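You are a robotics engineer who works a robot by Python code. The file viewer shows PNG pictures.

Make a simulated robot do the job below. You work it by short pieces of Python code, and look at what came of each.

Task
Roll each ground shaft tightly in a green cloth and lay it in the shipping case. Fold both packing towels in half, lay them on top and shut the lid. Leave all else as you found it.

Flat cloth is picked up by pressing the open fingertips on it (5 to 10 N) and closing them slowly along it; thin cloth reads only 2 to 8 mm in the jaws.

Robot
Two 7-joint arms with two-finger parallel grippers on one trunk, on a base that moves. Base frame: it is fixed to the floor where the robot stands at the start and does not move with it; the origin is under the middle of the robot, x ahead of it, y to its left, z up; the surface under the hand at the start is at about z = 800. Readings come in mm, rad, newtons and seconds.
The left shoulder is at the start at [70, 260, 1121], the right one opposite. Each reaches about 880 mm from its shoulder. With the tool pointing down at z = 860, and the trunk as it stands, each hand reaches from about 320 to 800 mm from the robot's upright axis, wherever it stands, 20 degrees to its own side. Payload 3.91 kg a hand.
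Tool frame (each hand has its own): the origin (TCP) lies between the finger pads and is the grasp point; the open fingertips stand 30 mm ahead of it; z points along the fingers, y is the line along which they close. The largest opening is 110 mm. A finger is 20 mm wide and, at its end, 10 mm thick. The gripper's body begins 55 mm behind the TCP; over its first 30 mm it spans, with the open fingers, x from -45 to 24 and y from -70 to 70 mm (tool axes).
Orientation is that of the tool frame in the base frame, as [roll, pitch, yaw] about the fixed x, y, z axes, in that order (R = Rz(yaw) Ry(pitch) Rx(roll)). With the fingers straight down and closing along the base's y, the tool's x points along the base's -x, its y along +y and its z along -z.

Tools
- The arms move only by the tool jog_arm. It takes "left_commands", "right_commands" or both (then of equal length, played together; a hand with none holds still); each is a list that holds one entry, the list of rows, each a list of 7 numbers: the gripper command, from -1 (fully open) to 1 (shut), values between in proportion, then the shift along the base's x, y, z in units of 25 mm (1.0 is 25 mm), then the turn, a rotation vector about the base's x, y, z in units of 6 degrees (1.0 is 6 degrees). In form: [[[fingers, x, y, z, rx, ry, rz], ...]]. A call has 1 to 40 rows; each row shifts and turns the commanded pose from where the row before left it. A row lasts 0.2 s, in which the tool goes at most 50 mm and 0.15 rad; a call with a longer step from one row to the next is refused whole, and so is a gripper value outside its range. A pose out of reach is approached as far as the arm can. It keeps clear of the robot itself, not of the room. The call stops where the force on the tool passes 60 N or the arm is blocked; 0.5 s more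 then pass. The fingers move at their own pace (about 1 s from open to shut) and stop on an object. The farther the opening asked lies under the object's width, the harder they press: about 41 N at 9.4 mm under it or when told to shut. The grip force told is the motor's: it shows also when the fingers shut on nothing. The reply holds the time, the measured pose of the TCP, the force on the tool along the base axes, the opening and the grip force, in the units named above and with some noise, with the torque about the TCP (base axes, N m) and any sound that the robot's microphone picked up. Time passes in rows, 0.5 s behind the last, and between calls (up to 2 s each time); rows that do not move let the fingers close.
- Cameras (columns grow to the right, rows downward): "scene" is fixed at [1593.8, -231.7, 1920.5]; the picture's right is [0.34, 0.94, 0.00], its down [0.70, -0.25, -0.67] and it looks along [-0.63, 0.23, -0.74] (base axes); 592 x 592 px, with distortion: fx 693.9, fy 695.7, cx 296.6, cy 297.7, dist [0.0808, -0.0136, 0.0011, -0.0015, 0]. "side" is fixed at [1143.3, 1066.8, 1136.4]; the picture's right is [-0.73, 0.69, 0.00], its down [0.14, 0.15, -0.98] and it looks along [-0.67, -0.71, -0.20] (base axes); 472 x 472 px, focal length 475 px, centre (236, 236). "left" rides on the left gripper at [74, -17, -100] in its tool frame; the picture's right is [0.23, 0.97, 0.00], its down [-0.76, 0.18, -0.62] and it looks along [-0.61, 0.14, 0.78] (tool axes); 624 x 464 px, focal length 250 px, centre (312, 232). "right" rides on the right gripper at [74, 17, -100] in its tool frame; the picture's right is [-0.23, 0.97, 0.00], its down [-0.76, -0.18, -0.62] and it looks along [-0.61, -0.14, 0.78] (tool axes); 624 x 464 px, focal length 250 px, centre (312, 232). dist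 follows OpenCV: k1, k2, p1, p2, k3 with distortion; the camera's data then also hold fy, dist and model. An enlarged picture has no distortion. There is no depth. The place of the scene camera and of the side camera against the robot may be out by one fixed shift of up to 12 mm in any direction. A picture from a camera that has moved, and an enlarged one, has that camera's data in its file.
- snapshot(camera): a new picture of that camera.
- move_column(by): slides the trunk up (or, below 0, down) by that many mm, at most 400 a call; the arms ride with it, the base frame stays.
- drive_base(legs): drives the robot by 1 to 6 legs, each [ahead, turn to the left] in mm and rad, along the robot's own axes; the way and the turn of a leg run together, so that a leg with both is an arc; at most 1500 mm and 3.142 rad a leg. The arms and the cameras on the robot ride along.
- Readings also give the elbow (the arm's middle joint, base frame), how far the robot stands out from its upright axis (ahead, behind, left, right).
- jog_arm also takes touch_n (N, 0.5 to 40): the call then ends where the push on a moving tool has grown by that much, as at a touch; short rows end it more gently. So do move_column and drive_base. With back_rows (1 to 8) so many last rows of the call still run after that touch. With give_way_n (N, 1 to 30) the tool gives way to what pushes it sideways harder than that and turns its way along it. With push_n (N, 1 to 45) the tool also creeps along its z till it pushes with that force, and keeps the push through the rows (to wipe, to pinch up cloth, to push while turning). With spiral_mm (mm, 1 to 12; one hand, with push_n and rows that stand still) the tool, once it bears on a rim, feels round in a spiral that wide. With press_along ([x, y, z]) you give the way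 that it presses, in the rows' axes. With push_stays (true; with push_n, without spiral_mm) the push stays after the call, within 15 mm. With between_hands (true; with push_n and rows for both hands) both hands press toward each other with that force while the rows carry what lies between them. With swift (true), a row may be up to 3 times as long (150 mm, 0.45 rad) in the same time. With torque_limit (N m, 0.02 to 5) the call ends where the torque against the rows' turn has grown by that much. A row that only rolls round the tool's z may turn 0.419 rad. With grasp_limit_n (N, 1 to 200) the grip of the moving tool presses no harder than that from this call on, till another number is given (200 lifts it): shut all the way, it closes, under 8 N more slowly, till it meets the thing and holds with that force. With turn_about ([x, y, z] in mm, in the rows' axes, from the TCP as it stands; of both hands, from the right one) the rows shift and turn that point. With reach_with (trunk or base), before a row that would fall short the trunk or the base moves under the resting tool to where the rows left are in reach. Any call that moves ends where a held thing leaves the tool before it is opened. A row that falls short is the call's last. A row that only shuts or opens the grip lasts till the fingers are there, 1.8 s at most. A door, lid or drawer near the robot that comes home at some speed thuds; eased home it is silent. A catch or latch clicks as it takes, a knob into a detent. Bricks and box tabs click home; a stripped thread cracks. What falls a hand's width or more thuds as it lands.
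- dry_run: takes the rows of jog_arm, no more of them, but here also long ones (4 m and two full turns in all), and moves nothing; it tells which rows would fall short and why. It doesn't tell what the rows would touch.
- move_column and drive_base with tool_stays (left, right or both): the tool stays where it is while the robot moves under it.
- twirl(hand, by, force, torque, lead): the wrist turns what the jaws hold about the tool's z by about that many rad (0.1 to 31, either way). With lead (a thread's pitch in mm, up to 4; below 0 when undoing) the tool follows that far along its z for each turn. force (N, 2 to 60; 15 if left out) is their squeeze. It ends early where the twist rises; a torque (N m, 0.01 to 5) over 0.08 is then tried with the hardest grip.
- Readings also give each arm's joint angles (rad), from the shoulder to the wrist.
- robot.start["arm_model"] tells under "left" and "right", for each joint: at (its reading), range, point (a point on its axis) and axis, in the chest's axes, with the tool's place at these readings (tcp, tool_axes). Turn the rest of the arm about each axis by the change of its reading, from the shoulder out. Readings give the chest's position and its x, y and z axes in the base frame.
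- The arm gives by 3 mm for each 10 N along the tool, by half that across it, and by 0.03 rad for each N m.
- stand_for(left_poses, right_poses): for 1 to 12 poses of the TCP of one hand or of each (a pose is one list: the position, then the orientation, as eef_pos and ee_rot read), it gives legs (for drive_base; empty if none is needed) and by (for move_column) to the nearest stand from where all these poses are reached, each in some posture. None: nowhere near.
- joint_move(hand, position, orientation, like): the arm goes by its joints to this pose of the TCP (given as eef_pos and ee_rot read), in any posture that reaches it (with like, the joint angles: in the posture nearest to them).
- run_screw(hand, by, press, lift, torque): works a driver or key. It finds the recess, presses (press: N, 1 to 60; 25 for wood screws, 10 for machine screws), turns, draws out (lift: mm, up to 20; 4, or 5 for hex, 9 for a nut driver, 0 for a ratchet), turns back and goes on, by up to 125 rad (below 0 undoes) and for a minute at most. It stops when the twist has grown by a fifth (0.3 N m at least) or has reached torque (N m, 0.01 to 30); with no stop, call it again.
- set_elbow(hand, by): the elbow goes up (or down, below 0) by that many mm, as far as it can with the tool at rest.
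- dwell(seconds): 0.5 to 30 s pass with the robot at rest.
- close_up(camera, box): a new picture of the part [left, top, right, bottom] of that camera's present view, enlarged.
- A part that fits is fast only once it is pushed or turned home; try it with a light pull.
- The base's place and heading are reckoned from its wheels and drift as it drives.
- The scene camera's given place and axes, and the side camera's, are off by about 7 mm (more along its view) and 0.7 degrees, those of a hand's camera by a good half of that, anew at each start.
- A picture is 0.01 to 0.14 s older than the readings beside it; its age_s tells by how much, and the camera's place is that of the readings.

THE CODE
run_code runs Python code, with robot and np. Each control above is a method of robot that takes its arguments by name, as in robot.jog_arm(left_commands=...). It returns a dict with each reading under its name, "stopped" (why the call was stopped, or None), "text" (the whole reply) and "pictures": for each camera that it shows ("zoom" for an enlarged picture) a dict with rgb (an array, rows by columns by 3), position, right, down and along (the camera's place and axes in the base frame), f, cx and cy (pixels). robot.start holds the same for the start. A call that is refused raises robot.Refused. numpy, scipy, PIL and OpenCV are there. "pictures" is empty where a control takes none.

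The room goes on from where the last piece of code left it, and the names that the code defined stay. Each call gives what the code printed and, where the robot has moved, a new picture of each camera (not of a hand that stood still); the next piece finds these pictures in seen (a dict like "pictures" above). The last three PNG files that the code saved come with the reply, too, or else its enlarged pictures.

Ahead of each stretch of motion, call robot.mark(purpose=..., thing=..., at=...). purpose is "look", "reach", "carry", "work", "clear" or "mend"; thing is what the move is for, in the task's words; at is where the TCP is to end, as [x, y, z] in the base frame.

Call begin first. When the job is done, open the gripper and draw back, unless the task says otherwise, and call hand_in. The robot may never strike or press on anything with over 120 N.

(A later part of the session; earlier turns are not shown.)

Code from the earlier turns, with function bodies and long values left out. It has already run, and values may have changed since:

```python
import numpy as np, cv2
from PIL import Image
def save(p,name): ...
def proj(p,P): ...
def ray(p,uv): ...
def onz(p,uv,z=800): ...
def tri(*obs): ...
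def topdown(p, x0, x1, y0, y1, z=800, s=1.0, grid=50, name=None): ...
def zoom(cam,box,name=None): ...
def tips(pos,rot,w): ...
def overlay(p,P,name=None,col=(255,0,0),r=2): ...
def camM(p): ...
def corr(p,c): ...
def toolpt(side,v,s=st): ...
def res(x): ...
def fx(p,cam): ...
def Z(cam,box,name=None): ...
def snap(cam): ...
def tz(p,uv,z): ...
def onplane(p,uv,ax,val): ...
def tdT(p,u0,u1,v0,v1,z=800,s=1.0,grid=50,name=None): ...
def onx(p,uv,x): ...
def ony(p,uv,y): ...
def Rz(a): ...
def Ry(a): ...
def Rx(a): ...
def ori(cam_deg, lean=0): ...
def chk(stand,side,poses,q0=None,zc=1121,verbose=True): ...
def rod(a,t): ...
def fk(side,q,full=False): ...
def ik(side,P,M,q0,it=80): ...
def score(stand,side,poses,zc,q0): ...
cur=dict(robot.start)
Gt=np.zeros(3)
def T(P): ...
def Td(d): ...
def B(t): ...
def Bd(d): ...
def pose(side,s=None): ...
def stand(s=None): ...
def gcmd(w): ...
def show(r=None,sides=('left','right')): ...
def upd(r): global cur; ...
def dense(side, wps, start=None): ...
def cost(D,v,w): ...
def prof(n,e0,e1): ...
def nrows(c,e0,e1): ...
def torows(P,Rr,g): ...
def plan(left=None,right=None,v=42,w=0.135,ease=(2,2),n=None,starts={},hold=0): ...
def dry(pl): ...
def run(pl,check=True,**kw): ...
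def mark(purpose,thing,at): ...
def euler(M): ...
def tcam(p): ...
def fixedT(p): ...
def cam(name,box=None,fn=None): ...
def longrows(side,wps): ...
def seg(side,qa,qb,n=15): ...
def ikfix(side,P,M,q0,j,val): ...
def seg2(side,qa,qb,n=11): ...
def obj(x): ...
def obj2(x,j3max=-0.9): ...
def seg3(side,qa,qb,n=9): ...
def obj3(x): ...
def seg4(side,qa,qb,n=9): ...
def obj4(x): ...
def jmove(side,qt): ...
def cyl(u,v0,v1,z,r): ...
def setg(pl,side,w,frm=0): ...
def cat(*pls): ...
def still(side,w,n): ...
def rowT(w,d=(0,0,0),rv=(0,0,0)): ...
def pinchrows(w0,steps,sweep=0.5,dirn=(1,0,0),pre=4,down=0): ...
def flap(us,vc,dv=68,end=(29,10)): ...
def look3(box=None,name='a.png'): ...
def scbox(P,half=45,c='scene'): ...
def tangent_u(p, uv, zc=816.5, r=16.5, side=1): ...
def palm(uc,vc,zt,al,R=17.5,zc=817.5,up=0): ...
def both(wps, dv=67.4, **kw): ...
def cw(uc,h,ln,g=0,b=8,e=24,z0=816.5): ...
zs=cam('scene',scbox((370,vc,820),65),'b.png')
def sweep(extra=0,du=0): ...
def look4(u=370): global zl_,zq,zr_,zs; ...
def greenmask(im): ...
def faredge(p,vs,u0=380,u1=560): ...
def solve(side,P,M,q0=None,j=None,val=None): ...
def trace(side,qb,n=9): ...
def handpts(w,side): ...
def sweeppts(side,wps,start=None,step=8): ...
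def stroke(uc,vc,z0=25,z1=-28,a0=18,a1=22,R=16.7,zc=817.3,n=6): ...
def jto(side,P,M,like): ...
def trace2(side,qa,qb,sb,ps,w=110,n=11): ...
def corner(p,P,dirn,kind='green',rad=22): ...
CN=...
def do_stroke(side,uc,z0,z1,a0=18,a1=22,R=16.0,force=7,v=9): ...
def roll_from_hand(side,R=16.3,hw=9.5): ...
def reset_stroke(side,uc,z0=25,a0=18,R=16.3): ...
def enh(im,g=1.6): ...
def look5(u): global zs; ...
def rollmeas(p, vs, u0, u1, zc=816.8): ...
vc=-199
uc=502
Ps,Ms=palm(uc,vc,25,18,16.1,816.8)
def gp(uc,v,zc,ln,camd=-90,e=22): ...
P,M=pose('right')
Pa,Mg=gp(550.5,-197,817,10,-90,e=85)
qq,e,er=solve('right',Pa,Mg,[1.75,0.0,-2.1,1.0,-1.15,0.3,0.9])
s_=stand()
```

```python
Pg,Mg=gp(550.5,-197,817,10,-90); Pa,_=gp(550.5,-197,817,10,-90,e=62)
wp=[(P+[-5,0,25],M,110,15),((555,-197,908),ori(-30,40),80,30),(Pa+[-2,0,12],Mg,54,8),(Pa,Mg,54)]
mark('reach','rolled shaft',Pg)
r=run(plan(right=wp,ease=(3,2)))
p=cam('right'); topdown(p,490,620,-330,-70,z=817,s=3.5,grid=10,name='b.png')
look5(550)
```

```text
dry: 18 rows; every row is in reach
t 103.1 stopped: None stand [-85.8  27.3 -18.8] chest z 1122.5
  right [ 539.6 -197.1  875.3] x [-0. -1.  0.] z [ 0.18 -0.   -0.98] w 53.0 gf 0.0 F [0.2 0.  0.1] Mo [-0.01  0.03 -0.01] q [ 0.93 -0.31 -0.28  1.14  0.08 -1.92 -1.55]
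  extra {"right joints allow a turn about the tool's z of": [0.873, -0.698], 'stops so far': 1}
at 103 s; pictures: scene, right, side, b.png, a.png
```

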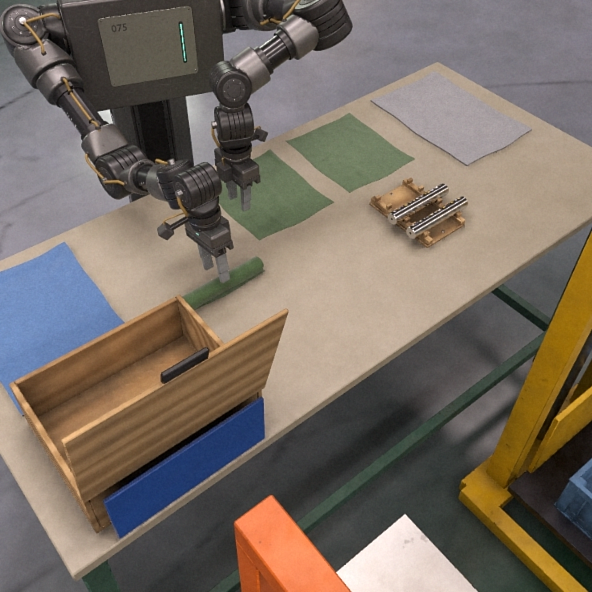

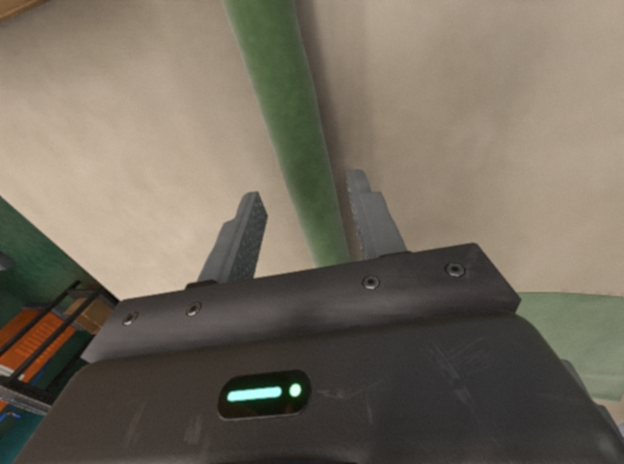

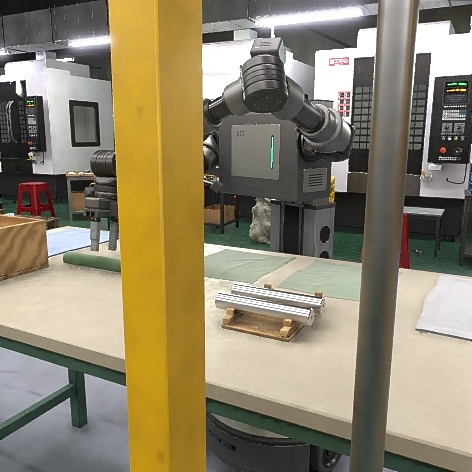

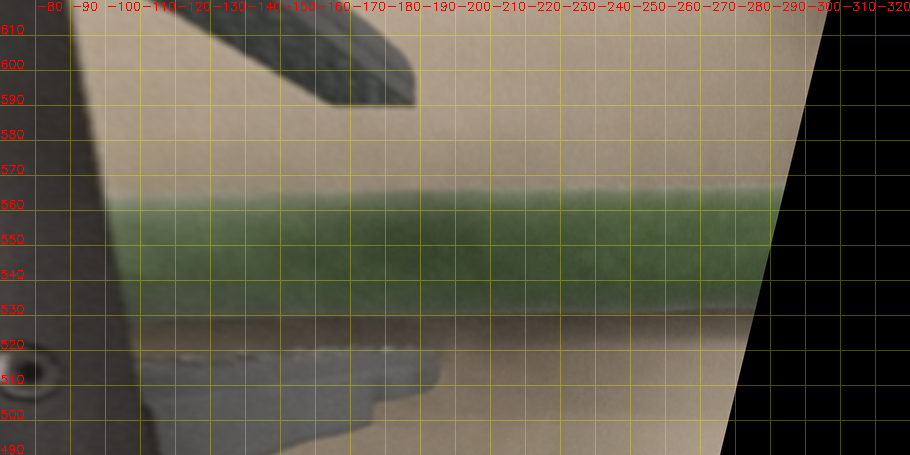

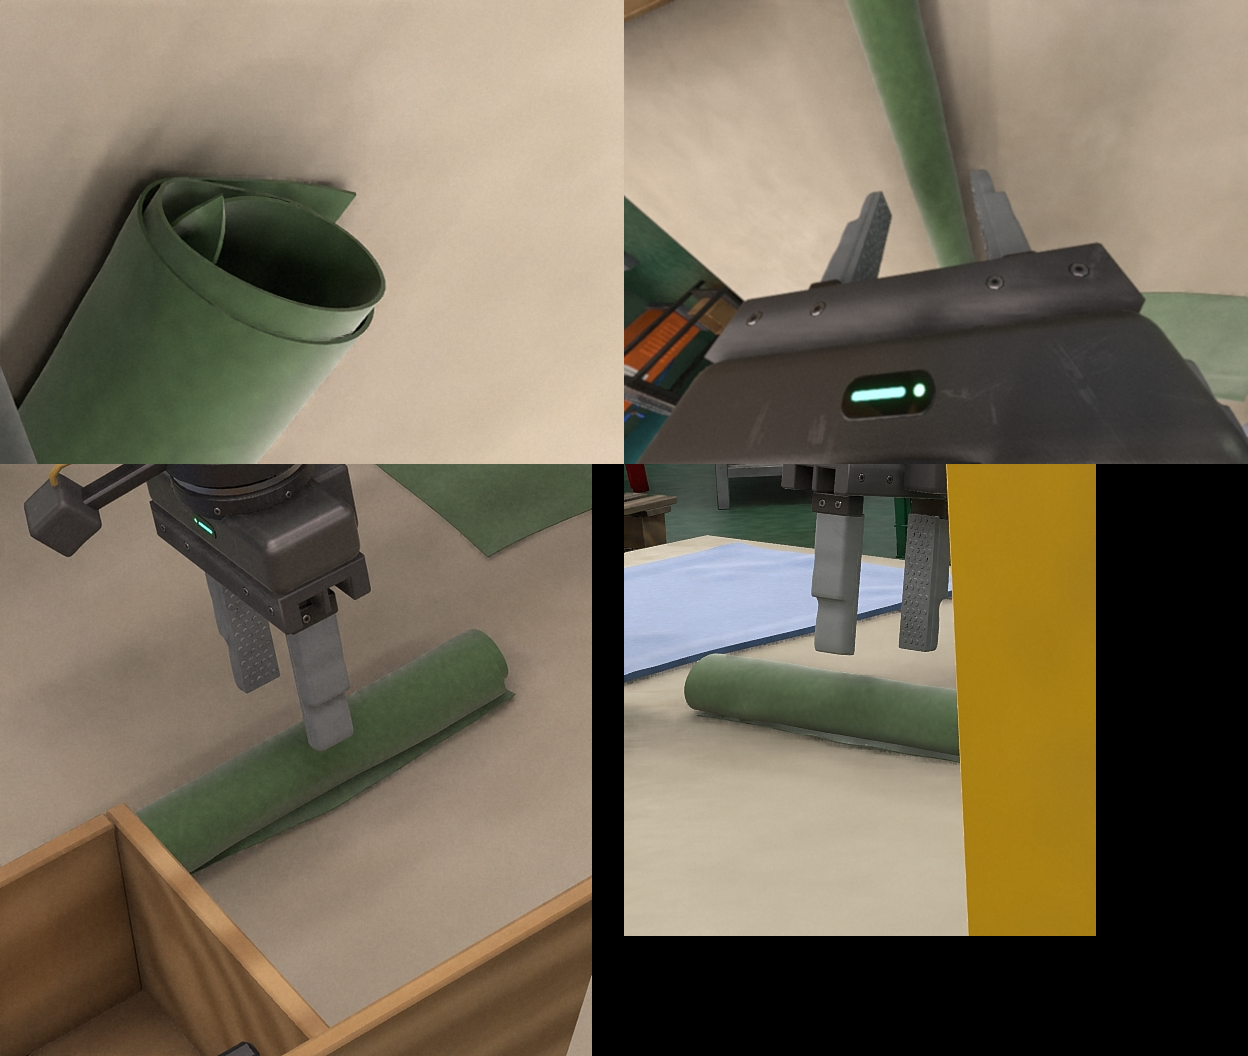

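```python
Pg,Mg=gp(548.5,-197,816.8,10,-90,e=22.5)
pl=plan(right=[(Pg,Mg,50)],v=14); pl['right_commands'][0]+=[rowT(42),rowT(34),rowT(0),rowT(0)]
r=run(pl)
qr=np.array(r['right_joint angles'])
for zc in (1222,1272,1322):
    print('trunk',zc)
    for F in [(130,-50,-8),(100,-36,-18.8)]:
        print(F); chk(F,'right',[gp(725,-488,975,25),gp(725,-488,860,8),gp(695,-488,827,3),gp(825,-488,860,22),gp(799,-488,827,15)],q0=qr,zc=zc)
```

```text
dry: 9 rows; every row is in reach
t 106.0 stopped: None stand [-85.8  27.3 -18.8] chest z 1122.5
  right [ 544.7 -197.   839.1] x [ 0. -1.  0.] z [ 0.18 -0.   -0.98] w 31.7 gf 40.9 F [0.  0.1 0.8] Mo [-0.03  0.02  0.03] q [ 0.9  -0.31 -0.28  1.07  0.06 -1.83 -1.54]
  extra {'left_mean force': [0.11, 0.02, 0.09], 'right_mean force': [0.3, 0.19, 0.4], "right joints allow a turn about the tool's z of": [1.222, -2.967], 'stops so far': 1}
trunk 1222
(130, -50, -8)
r [ 716. -488.  995.] err 3 0.01 [ 0.73  0.03  0.28  1.69  0.   -1.99 -1.97] margin 0.02 elbow [ 432. -373.  960.]
r [ 722. -488.  882.] err 0 0.00 [ 0.71  0.07  0.21  1.34 -0.1  -1.92 -1.83] margin 0.09 elbow [ 424. -389.  956.]
r [ 694. -488.  849.] err 0 0.00 [ 0.65  0.08  0.2   1.35 -0.1  -1.95 -1.83] margin 0.06 elbow [ 406. -390.  939.]
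r [ 817. -488.  880.] err 0 0.00 [ 0.89  0.16  0.19  0.92 -0.75 -1.43 -1.2 ] margin 0.57 elbow [ 460. -427. 1013.]
r [ 793. -488.  848.] err 0 0.00 [ 0.91  0.2   0.14  0.81 -0.89 -1.44 -1.05] margin 0.57 elbow [ 460. -439. 1018.]
(100, -36, -18.8)
r [ 716. -488.  995.] err 0 0.00 [ 0.9  -0.1   0.19  1.3  -0.19 -1.79 -1.81] margin 0.22 elbow [ 391. -375. 1013.]
r [ 722. -488.  882.] err 0 0.00 [ 1.09  0.04  0.03  0.57 -0.8  -1.51 -1.15] margin 0.44 elbow [ 408. -433. 1075.]
r [ 694. -488.  849.] err 0 0.00 [ 1.07  0.06  0.01  0.52 -0.91 -1.52 -1.04] margin 0.46 elbow [ 402. -439. 1066.]
r [ 817. -488.  880.] err 13 0.02 [ 1.25 -0.07  0.1   0.18 -0.   -1.04 -1.89] margin 0.15 elbow [ 438. -403. 1132.]
r [ 793. -488.  848.] err 17 0.03 [ 1.21 -0.06  0.06  0.18  0.   -1.12 -1.87] margin 0.15 elbow [ 434. -402. 1119.]
trunk 1272
(130, -50, -8)
r [ 716. -488.  995.] err 0 0.00 [ 0.65  0.01  0.28  1.66  0.03 -1.89 -2.01] margin 0.12 elbow [ 411. -367.  989.]
r [ 722. -488.  882.] err 0 0.00 [ 0.67  0.07  0.26  1.25 -0.27 -1.79 -1.7 ] margin 0.22 elbow [ 413. -386.  995.]
r [ 694. -488.  849.] err 0 0.00 [ 0.62  0.07  0.28  1.23 -0.36 -1.81 -1.64] margin 0.19 elbow [ 399. -387.  983.]
r [ 817. -488.  880.] err 0 0.00 [ 0.87  0.21  0.05  0.8  -0.7  -1.24 -1.18] margin 0.61 elbow [ 452. -439. 1058.]
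r [ 793. -488.  848.] err 0 0.00 [ 0.9   0.24 -0.02  0.67 -0.79 -1.23 -1.07] margin 0.64 elbow [ 456. -447. 1068.]
(100, -36, -18.8)
r [ 716. -488.  995.] err 0 0.00 [ 0.86 -0.09  0.28  1.22 -0.62 -1.68 -1.47] margin 0.31 elbow [ 381. -381. 1050.]
r [ 722. -488.  882.] err 0 0.00 [ 1.03  0.03 -0.02  0.54 -0.52 -1.42 -1.39] margin 0.43 elbow [ 401. -423. 1103.]
r [ 694. -488.  849.] err 0 0.00 [ 1.    0.05 -0.05  0.49 -0.61 -1.42 -1.3 ] margin 0.45 elbow [ 395. -429. 1096.]
r [ 817. -488.  880.] err 25 0.04 [ 1.18 -0.07  0.1   0.18  0.   -0.95 -1.9 ] margin 0.15 elbow [ 431. -401. 1156.]
r [ 793. -488.  848.] err 29 0.05 [ 1.14 -0.06  0.06  0.18  0.   -1.03 -1.88] margin 0.15 elbow [ 427. -400. 1144.]
trunk 1322
(130, -50, -8)
r [ 716. -488.  995.] err 0 0.00 [ 0.59 -0.02  0.37  1.6  -0.13 -1.76 -1.93] margin 0.24 elbow [ 396. -352. 1024.]
r [ 722. -488.  882.] err 0 0.00 [ 0.67  0.11  0.29  1.07 -0.67 -1.62 -1.35] margin 0.38 elbow [ 410. -405. 1047.]
r [ 694. -488.  849.] err 0 0.00 [ 0.65  0.14  0.29  1.   -0.81 -1.62 -1.21] margin 0.38 elbow [ 401. -414. 1042.]
r [ 817. -488.  880.] err 0 0.00 [ 0.88  0.23 -0.07  0.63 -0.6  -1.05 -1.21] margin 0.59 elbow [ 453. -442. 1111.]
r [ 793. -488.  848.] err 0 0.00 [ 0.89  0.2  -0.04  0.53 -0.52 -1.11 -1.32] margin 0.50 elbow [ 456. -435. 1111.]
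(100, -36, -18.8)
r [ 716. -488.  995.] err 0 0.00 [ 0.84 -0.01  0.21  1.09 -0.83 -1.51 -1.22] margin 0.39 elbow [ 366. -405. 1091.]
r [ 722. -488.  882.] err 0 0.00 [ 1.04 -0.02 -0.02  0.35 -0.15 -1.25 -1.73] margin 0.31 elbow [ 408. -409. 1157.]
r [ 694. -488.  849.] err 0 0.00 [ 1.01 -0.02 -0.02  0.29 -0.06 -1.26 -1.81] margin 0.26 elbow [ 405. -406. 1149.]
r [ 817. -488.  880.] err 39 0.06 [ 1.11 -0.07  0.11  0.18  0.   -0.87 -1.91] margin 0.15 elbow [ 422. -398. 1182.]
r [ 793. -488.  848.] err 44 0.07 [ 1.08 -0.06  0.06  0.18  0.   -0.94 -1.88] margin 0.15 elbow [ 418. -397. 1170.]
at 106 s; pictures: scene, right, side
```

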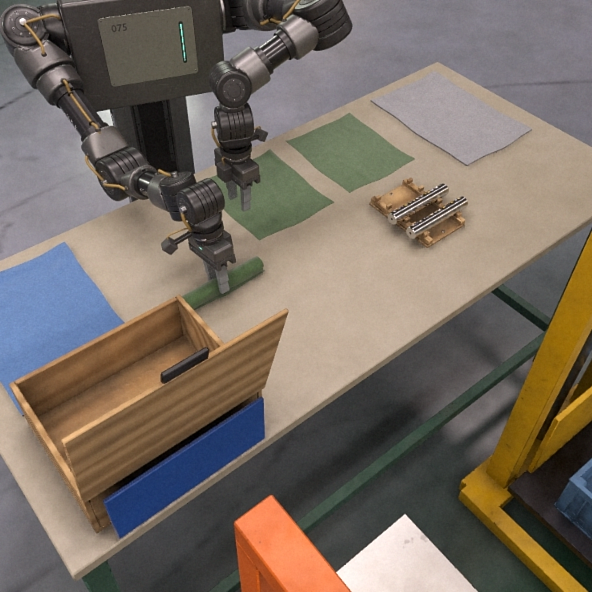

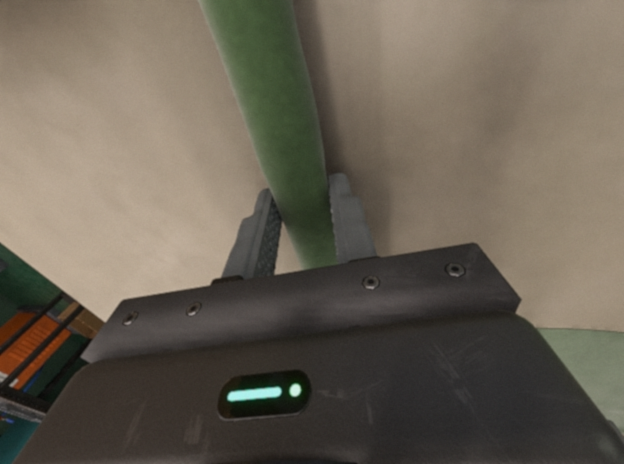

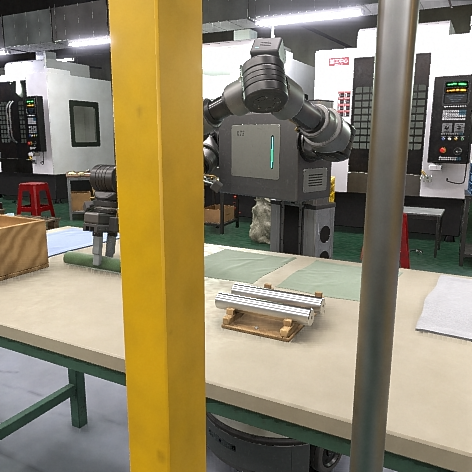

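```python
mark('carry','rolled shaft',(695,-488,849))
r=upd(robot.move_column(by=165)); show(r,['right'])
r=upd(robot.drive_base(legs=[[212,0.07]])); show(r)
a=cam('scene',scbox(pose('right')[0]-[0,0,25],75)); b=cam('side',scbox(pose('right')[0]-[0,0,25],60,'side'))
im=np.zeros((592,592+472,3),np.uint8);im[:,:592]=a['rgb'];im[:472,592:]=b['rgb'];Image.fromarray(im).save('a.png')
```

```text
t 108.6 stopped: None stand [-85.8  27.3 -18.8] chest z 1288.0
  right [ 545.7 -197.9 1002.4] x [-0. -1.  0.] z [ 0.17 -0.   -0.98] w 31.7 gf 41.0 F [ 0.2 -0.1 -9.9] Mo [-0.01  0.07  0.  ] q [ 0.9  -0.31 -0.3   1.07  0.12 -1.83 -1.58]
  extra {'stops so far': 1}
t 116.4 stopped: None stand [119.  -34.  -14.5] chest z 1288.0
  left [ 613.7  -63.2 1061.1] x [-0.07  1.    0.  ] z [-0. -0. -1.] w 42.0 gf 0.1 F [0.2 0.  0.2] Mo [ 0.01  0.02 -0.01] q [ 1.94  0.22 -1.99  1.87 -1.14  0.25  1.96]
  right [ 764.6 -212.7 1003. ] x [ 0.07 -1.    0.  ] z [ 0.17  0.01 -0.98] w 31.7 gf 41.3 F [  0.1   0.3 -10. ] Mo [-0.03  0.05 -0.02] q [ 0.9  -0.31 -0.3   1.07  0.12 -1.83 -1.58]
  extra {'stops so far': 1}
at 116 s; pictures: scene, right, left, side, a.png
```

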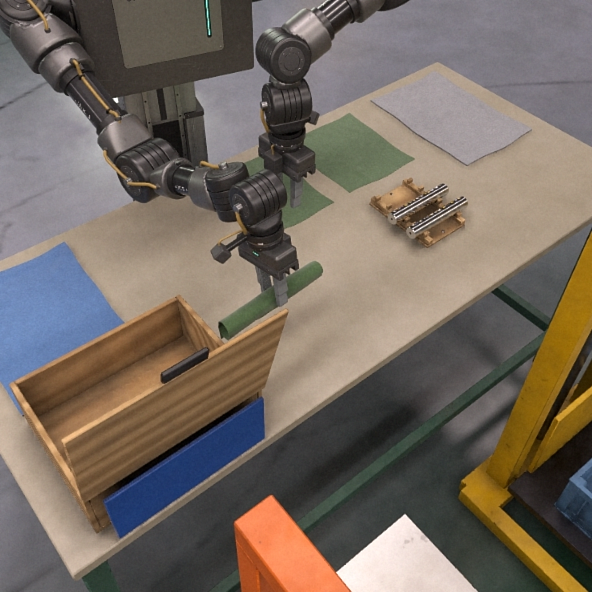

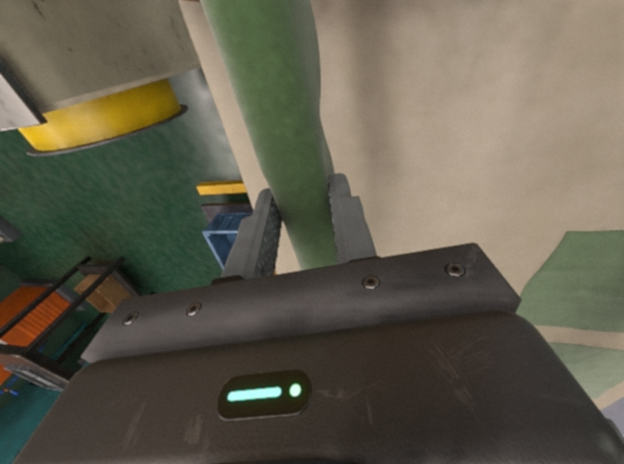

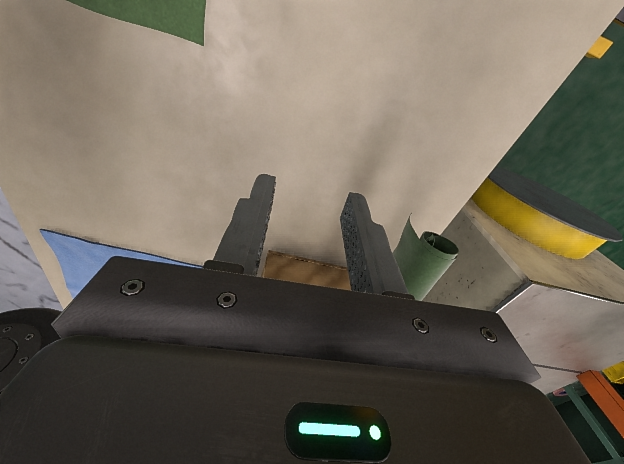

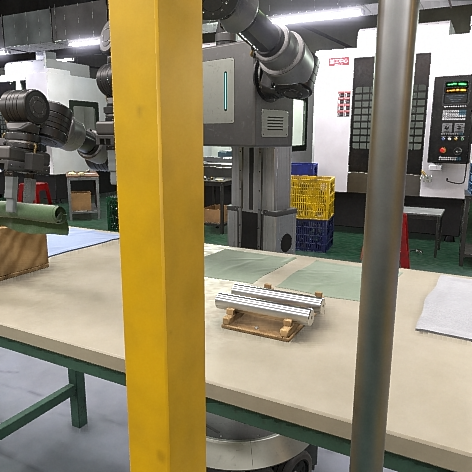

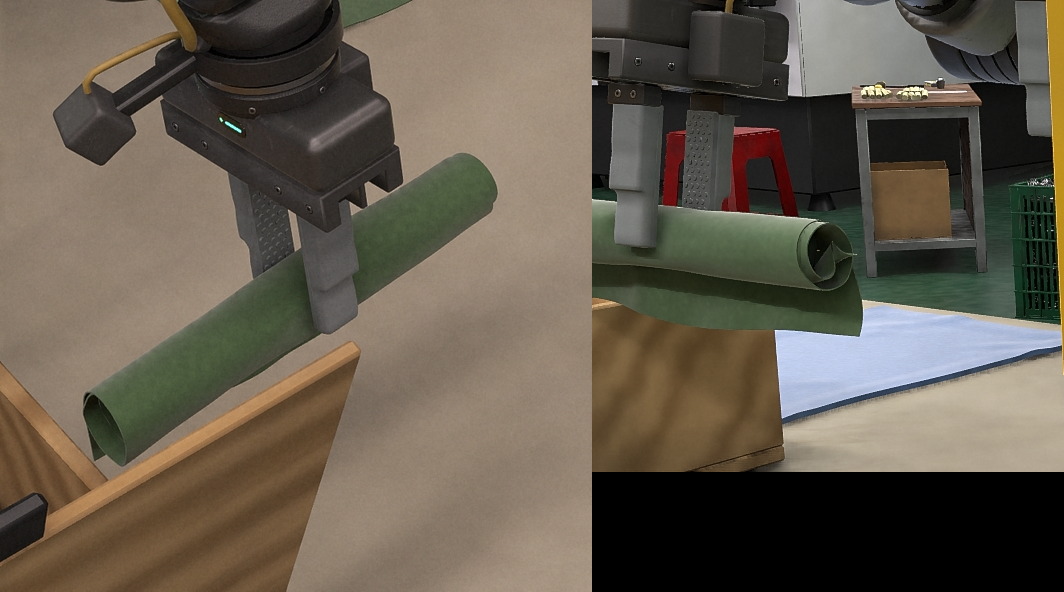

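```python
def tipsT(side):
    P,M=pose(side);w=cur[side+'_width']
    return np.array([P+M@np.array([sx*9.3,sy*(w/2+.3),30]) for sy in(-1,1) for sx in(-1,1)])
a=cam('scene',scbox(pose('right')[0]-[0,0,15],30)); b=cam('side',scbox(pose('right')[0]-[0,0,15],30,'side')); c=cam('scene',scbox(pose('left')[0]-[0,0,15],30))
im=np.zeros((592,592*2+472,3),np.uint8);im[:,:592]=overlay(a,tipsT('right'));im[:472,592:592+472]=overlay(b,tipsT('right'));im[:,592+472:]=overlay(c,tipsT('left'));Image.fromarray(im).save('a.png')
pL=cam('left');pR=cam('right')
print(corner(pL,*CN['cMfr'])-CN['cMfr'][0][:2], corner(pL,(211.9,-387.4,805.5),(-1,1),'blue'), corner(pR,*CN['cMfr']))
print(onz(pL,(268,251),800),onz(pL,(540,109),800),onz(pL,(600,33),800))
```

```text
[-0.875 -4.875] [ 211.025 -395.275] [475.875 -33.625]
[ 609.41511364 -333.98565848  800.        ] [904.98260673  24.31539932 800.        ] [903.7383337  106.54283829 800.        ]
at 116 s; pictures: a.png
```

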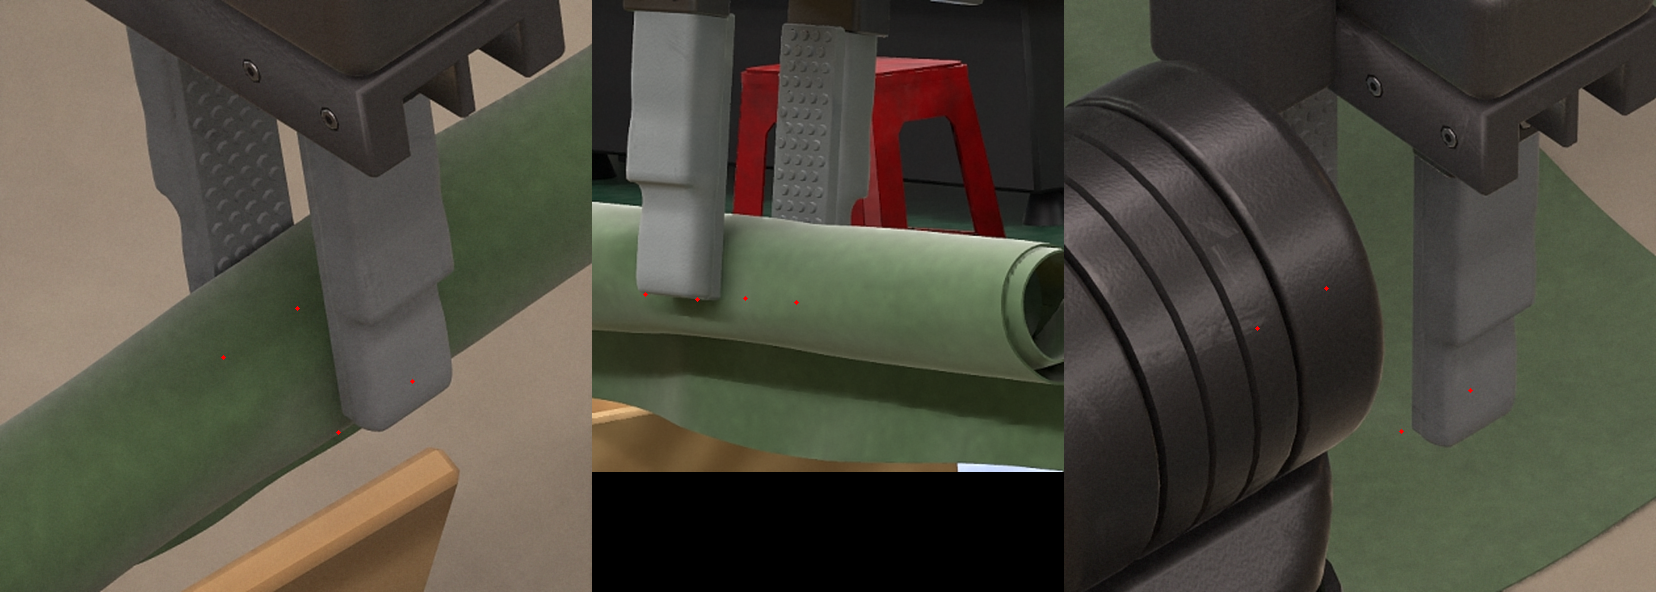

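```python
Gt=Gt+np.array([1,4,0])
def gw(uc,v,zc,ln,g=0,b=0,e=22.5,camd=-90):
    P,M=gp(uc,v,zc,ln,camd,e); return (P,M,g,b)
vk=-491
wp=[gw(735,vk,982,12,0,45),gw(728,vk,862,10,0,0)]
pl=plan(right=wp,left=[((640.8,322.5,990),ori(90),50,40),((640.8,322.5,925),ori(90),50)],v=36,ease=(3,3))
sweepw=[gw(714,vk,850,8,0,8),gw(700,vk,838,5,0,6),gw(695,vk,832,3)]
pl2=plan(right=sweepw,v=8,ease=(1,2),starts={'right':wp[-1][:2]})
dry(cat(pl,pl2))
pts=sweeppts('right',wp+sweepw);m=pts[:,2]<926;print(pts[m].min(0).round(),pts[m].max(0).round())
```

```text
dry: 23 rows; every row is in reach
[ 628. -515.  824.] [ 759. -446.  926.]
at 116 s; pictures: scene, side
```

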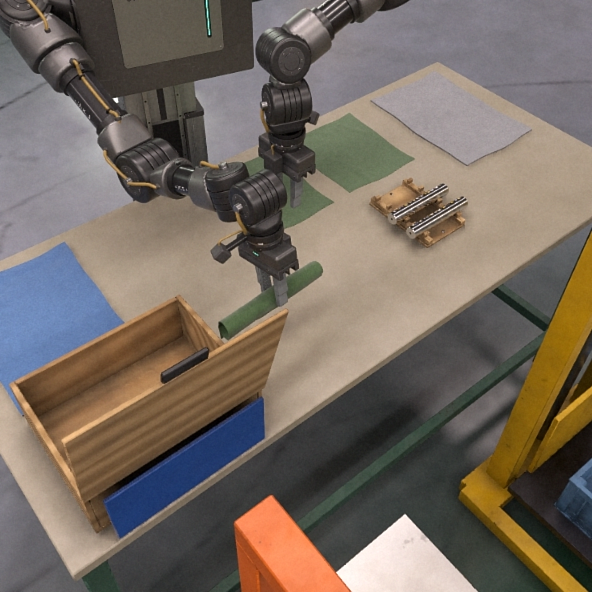

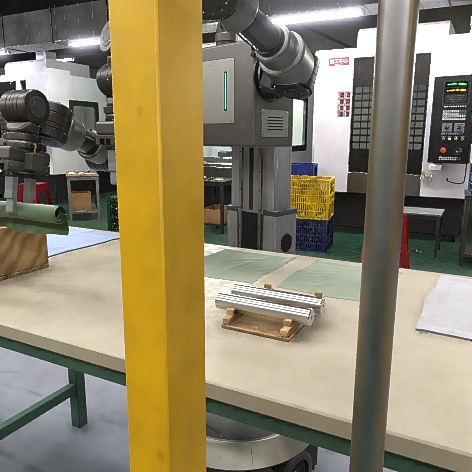

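```python
mark('carry','rolled shaft',sweepw[-1][0])
r=run(pl,check=False)
def lookcase():
    global zs
    zs=cam('scene',scbox((720,-488,850),95)); a=cam('right')
    im=np.zeros((592,592+624,3),np.uint8);im[:,:592]=zs['rgb'];im[:464,592:]=enh(a['rgb'],1.2);Image.fromarray(im).save('a.png')
lookcase()
```

```text
t 120.9 stopped: None stand [119.8 -29.9 -14.5] chest z 1288.1
  left [639.1 322.4 925.6] x [0. 1. 0.] z [-0.  0. -1.] w 51.1 gf 0.1 F [0.2 0.  0.1] Mo [-0.02  0.02 -0.01] q [ 1.7   1.17 -2.14  1.9  -1.13 -0.09  0.95]
  right [ 723.1 -490.7  885.2] x [-0. -1. -0.] z [ 0.18 -0.   -0.98] w 31.7 gf 40.6 F [ 0.5  0.3 -9.7] Mo [-0.02  0.09 -0.01] q [ 0.78  0.02  0.11  0.99 -0.05 -1.61 -1.87]
  extra {"left joints allow a turn about the tool's z of": [4.014, -2.094], "right joints allow a turn about the tool's z of": [6.283, -3.665], 'stops so far': 1}
at 121 s; pictures: scene, right, left, side, a.png
```

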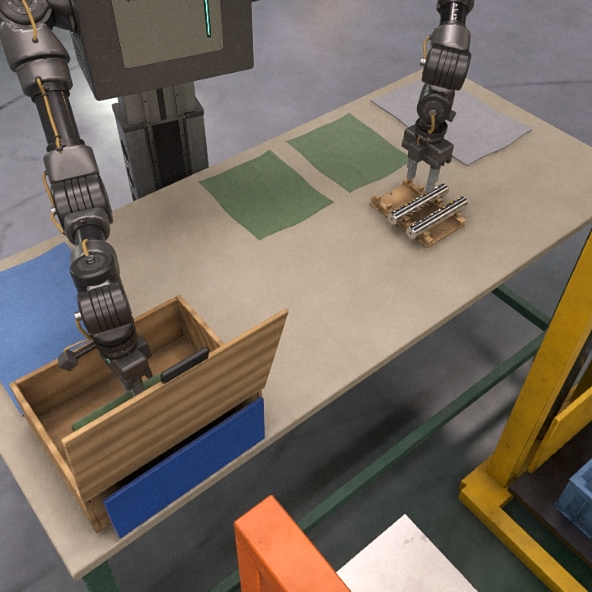

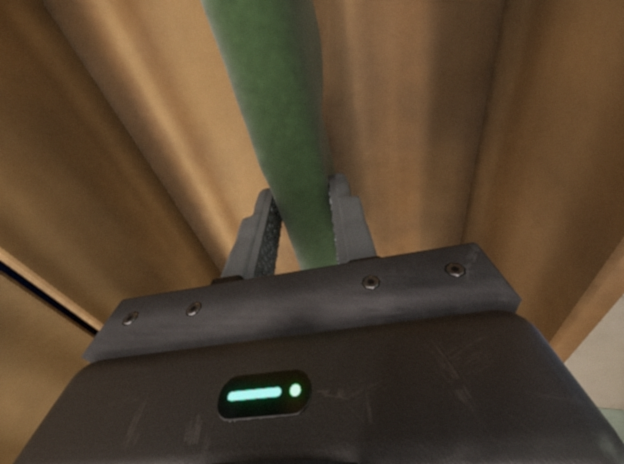

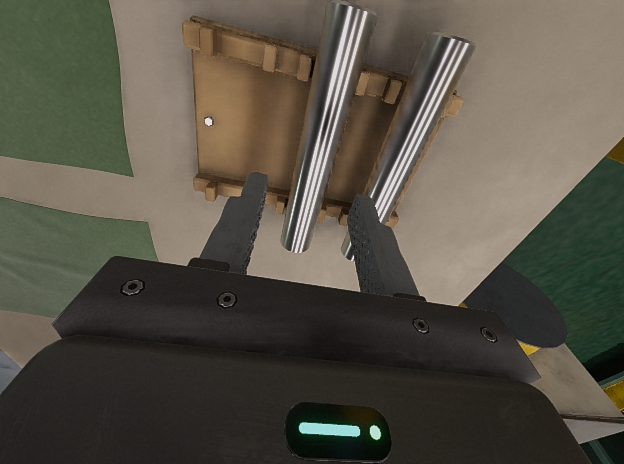

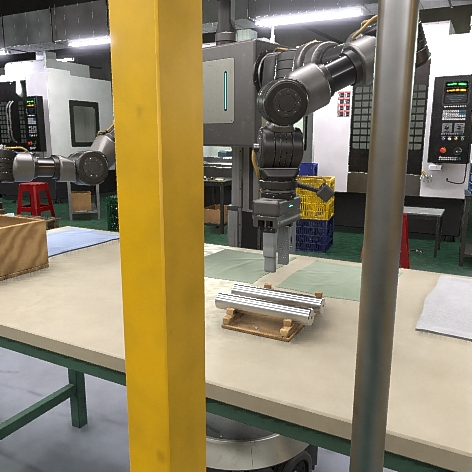

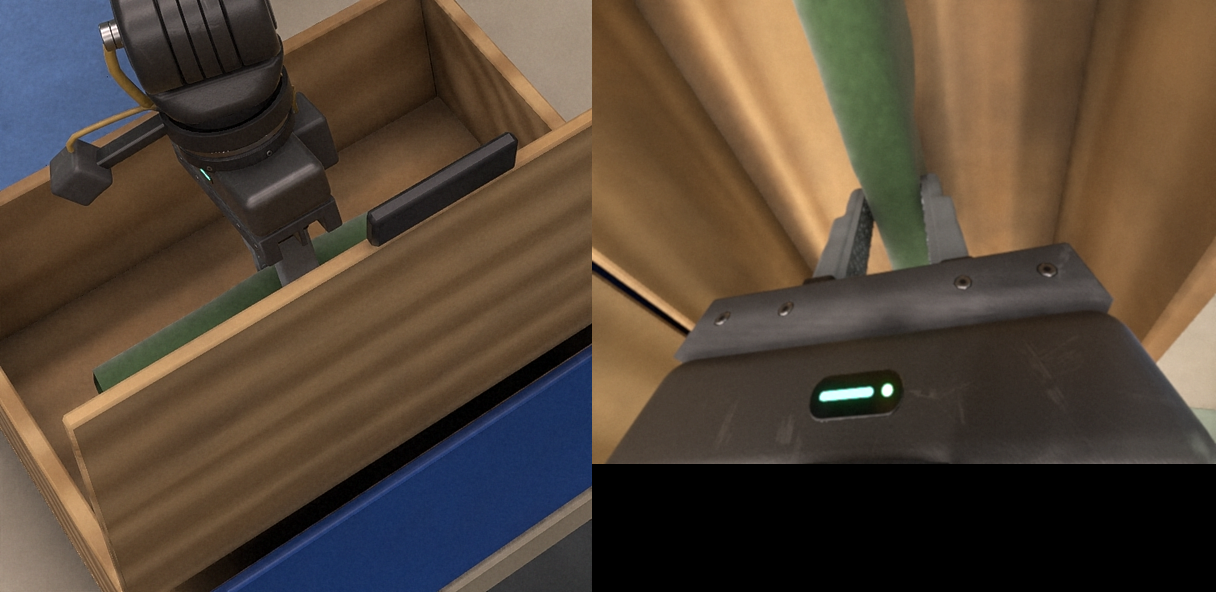

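```python
p=cam('right')
print('front floor edge',onz(p,(478,110),810).round(),onz(p,(463,245),810).round(),'rim',onz(p,(600,275),922.5).round(),onz(p,(575,310),922.5).round(),'far floor edge',onz(p,(120,140),810).round(), 'far rim',onz(p,(50,300),922.5).round())
r=run(plan(right=sweepw,v=8,ease=(1,2)))
r=run(plan(right=[gw(695,vk,822,3)],n=5,ease=(0,0)),check=False,touch_n=8)
lookcase()
```

```text
front floor edge [ 622. -507.  810.] [ 617. -397.  810.] rim [ 620. -490.  922.] [ 620. -471.  922.] far floor edge [ 881. -534.  810.] far rim [ 882. -476.  922.]
dry: 7 rows; every row is in reach
t 123.2 stopped: None stand [119.8 -29.9 -14.5] chest z 1288.1
  right [ 693.4 -491.5  854.7] x [ 0. -1. -0.] z [ 0.05  0.   -1.  ] w 31.7 gf 40.6 F [ 0.   0.  -9.8] Mo [-0.    0.02  0.  ] q [ 0.75  0.04  0.08  0.96 -0.06 -1.66 -1.86]
  extra {"right joints allow a turn about the tool's z of": [6.283, -2.443], 'stops so far': 1}
t 124.7 stopped: stopped in row 5 (right hand): the force on the tool changed by as much as was asked; the commanded pose now lies on the row's line, as far along as the tool got stand [119.8 -29.9 -14.5] chest z 1288.0
  right [ 693.6 -491.1  852.2] x [ 0. -1.  0.] z [ 0.05 -0.   -1.  ] w 31.7 gf 41.1 F [-0.3 -0.1 -6.6] Mo [-0.01  0.01  0.  ] q [ 0.76  0.04  0.07  0.94 -0.06 -1.65 -1.85]
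  extra {"right joints allow a turn about the tool's z of": [6.283, -2.443], 'stops so far': 1, 'stopped in row 5 (right hand)': "the force on the tool changed by as much as was asked; the commanded pose now lies on the row's line, as far along as the tool got"}
at 125 s; pictures: scene, right, side, a.png
```

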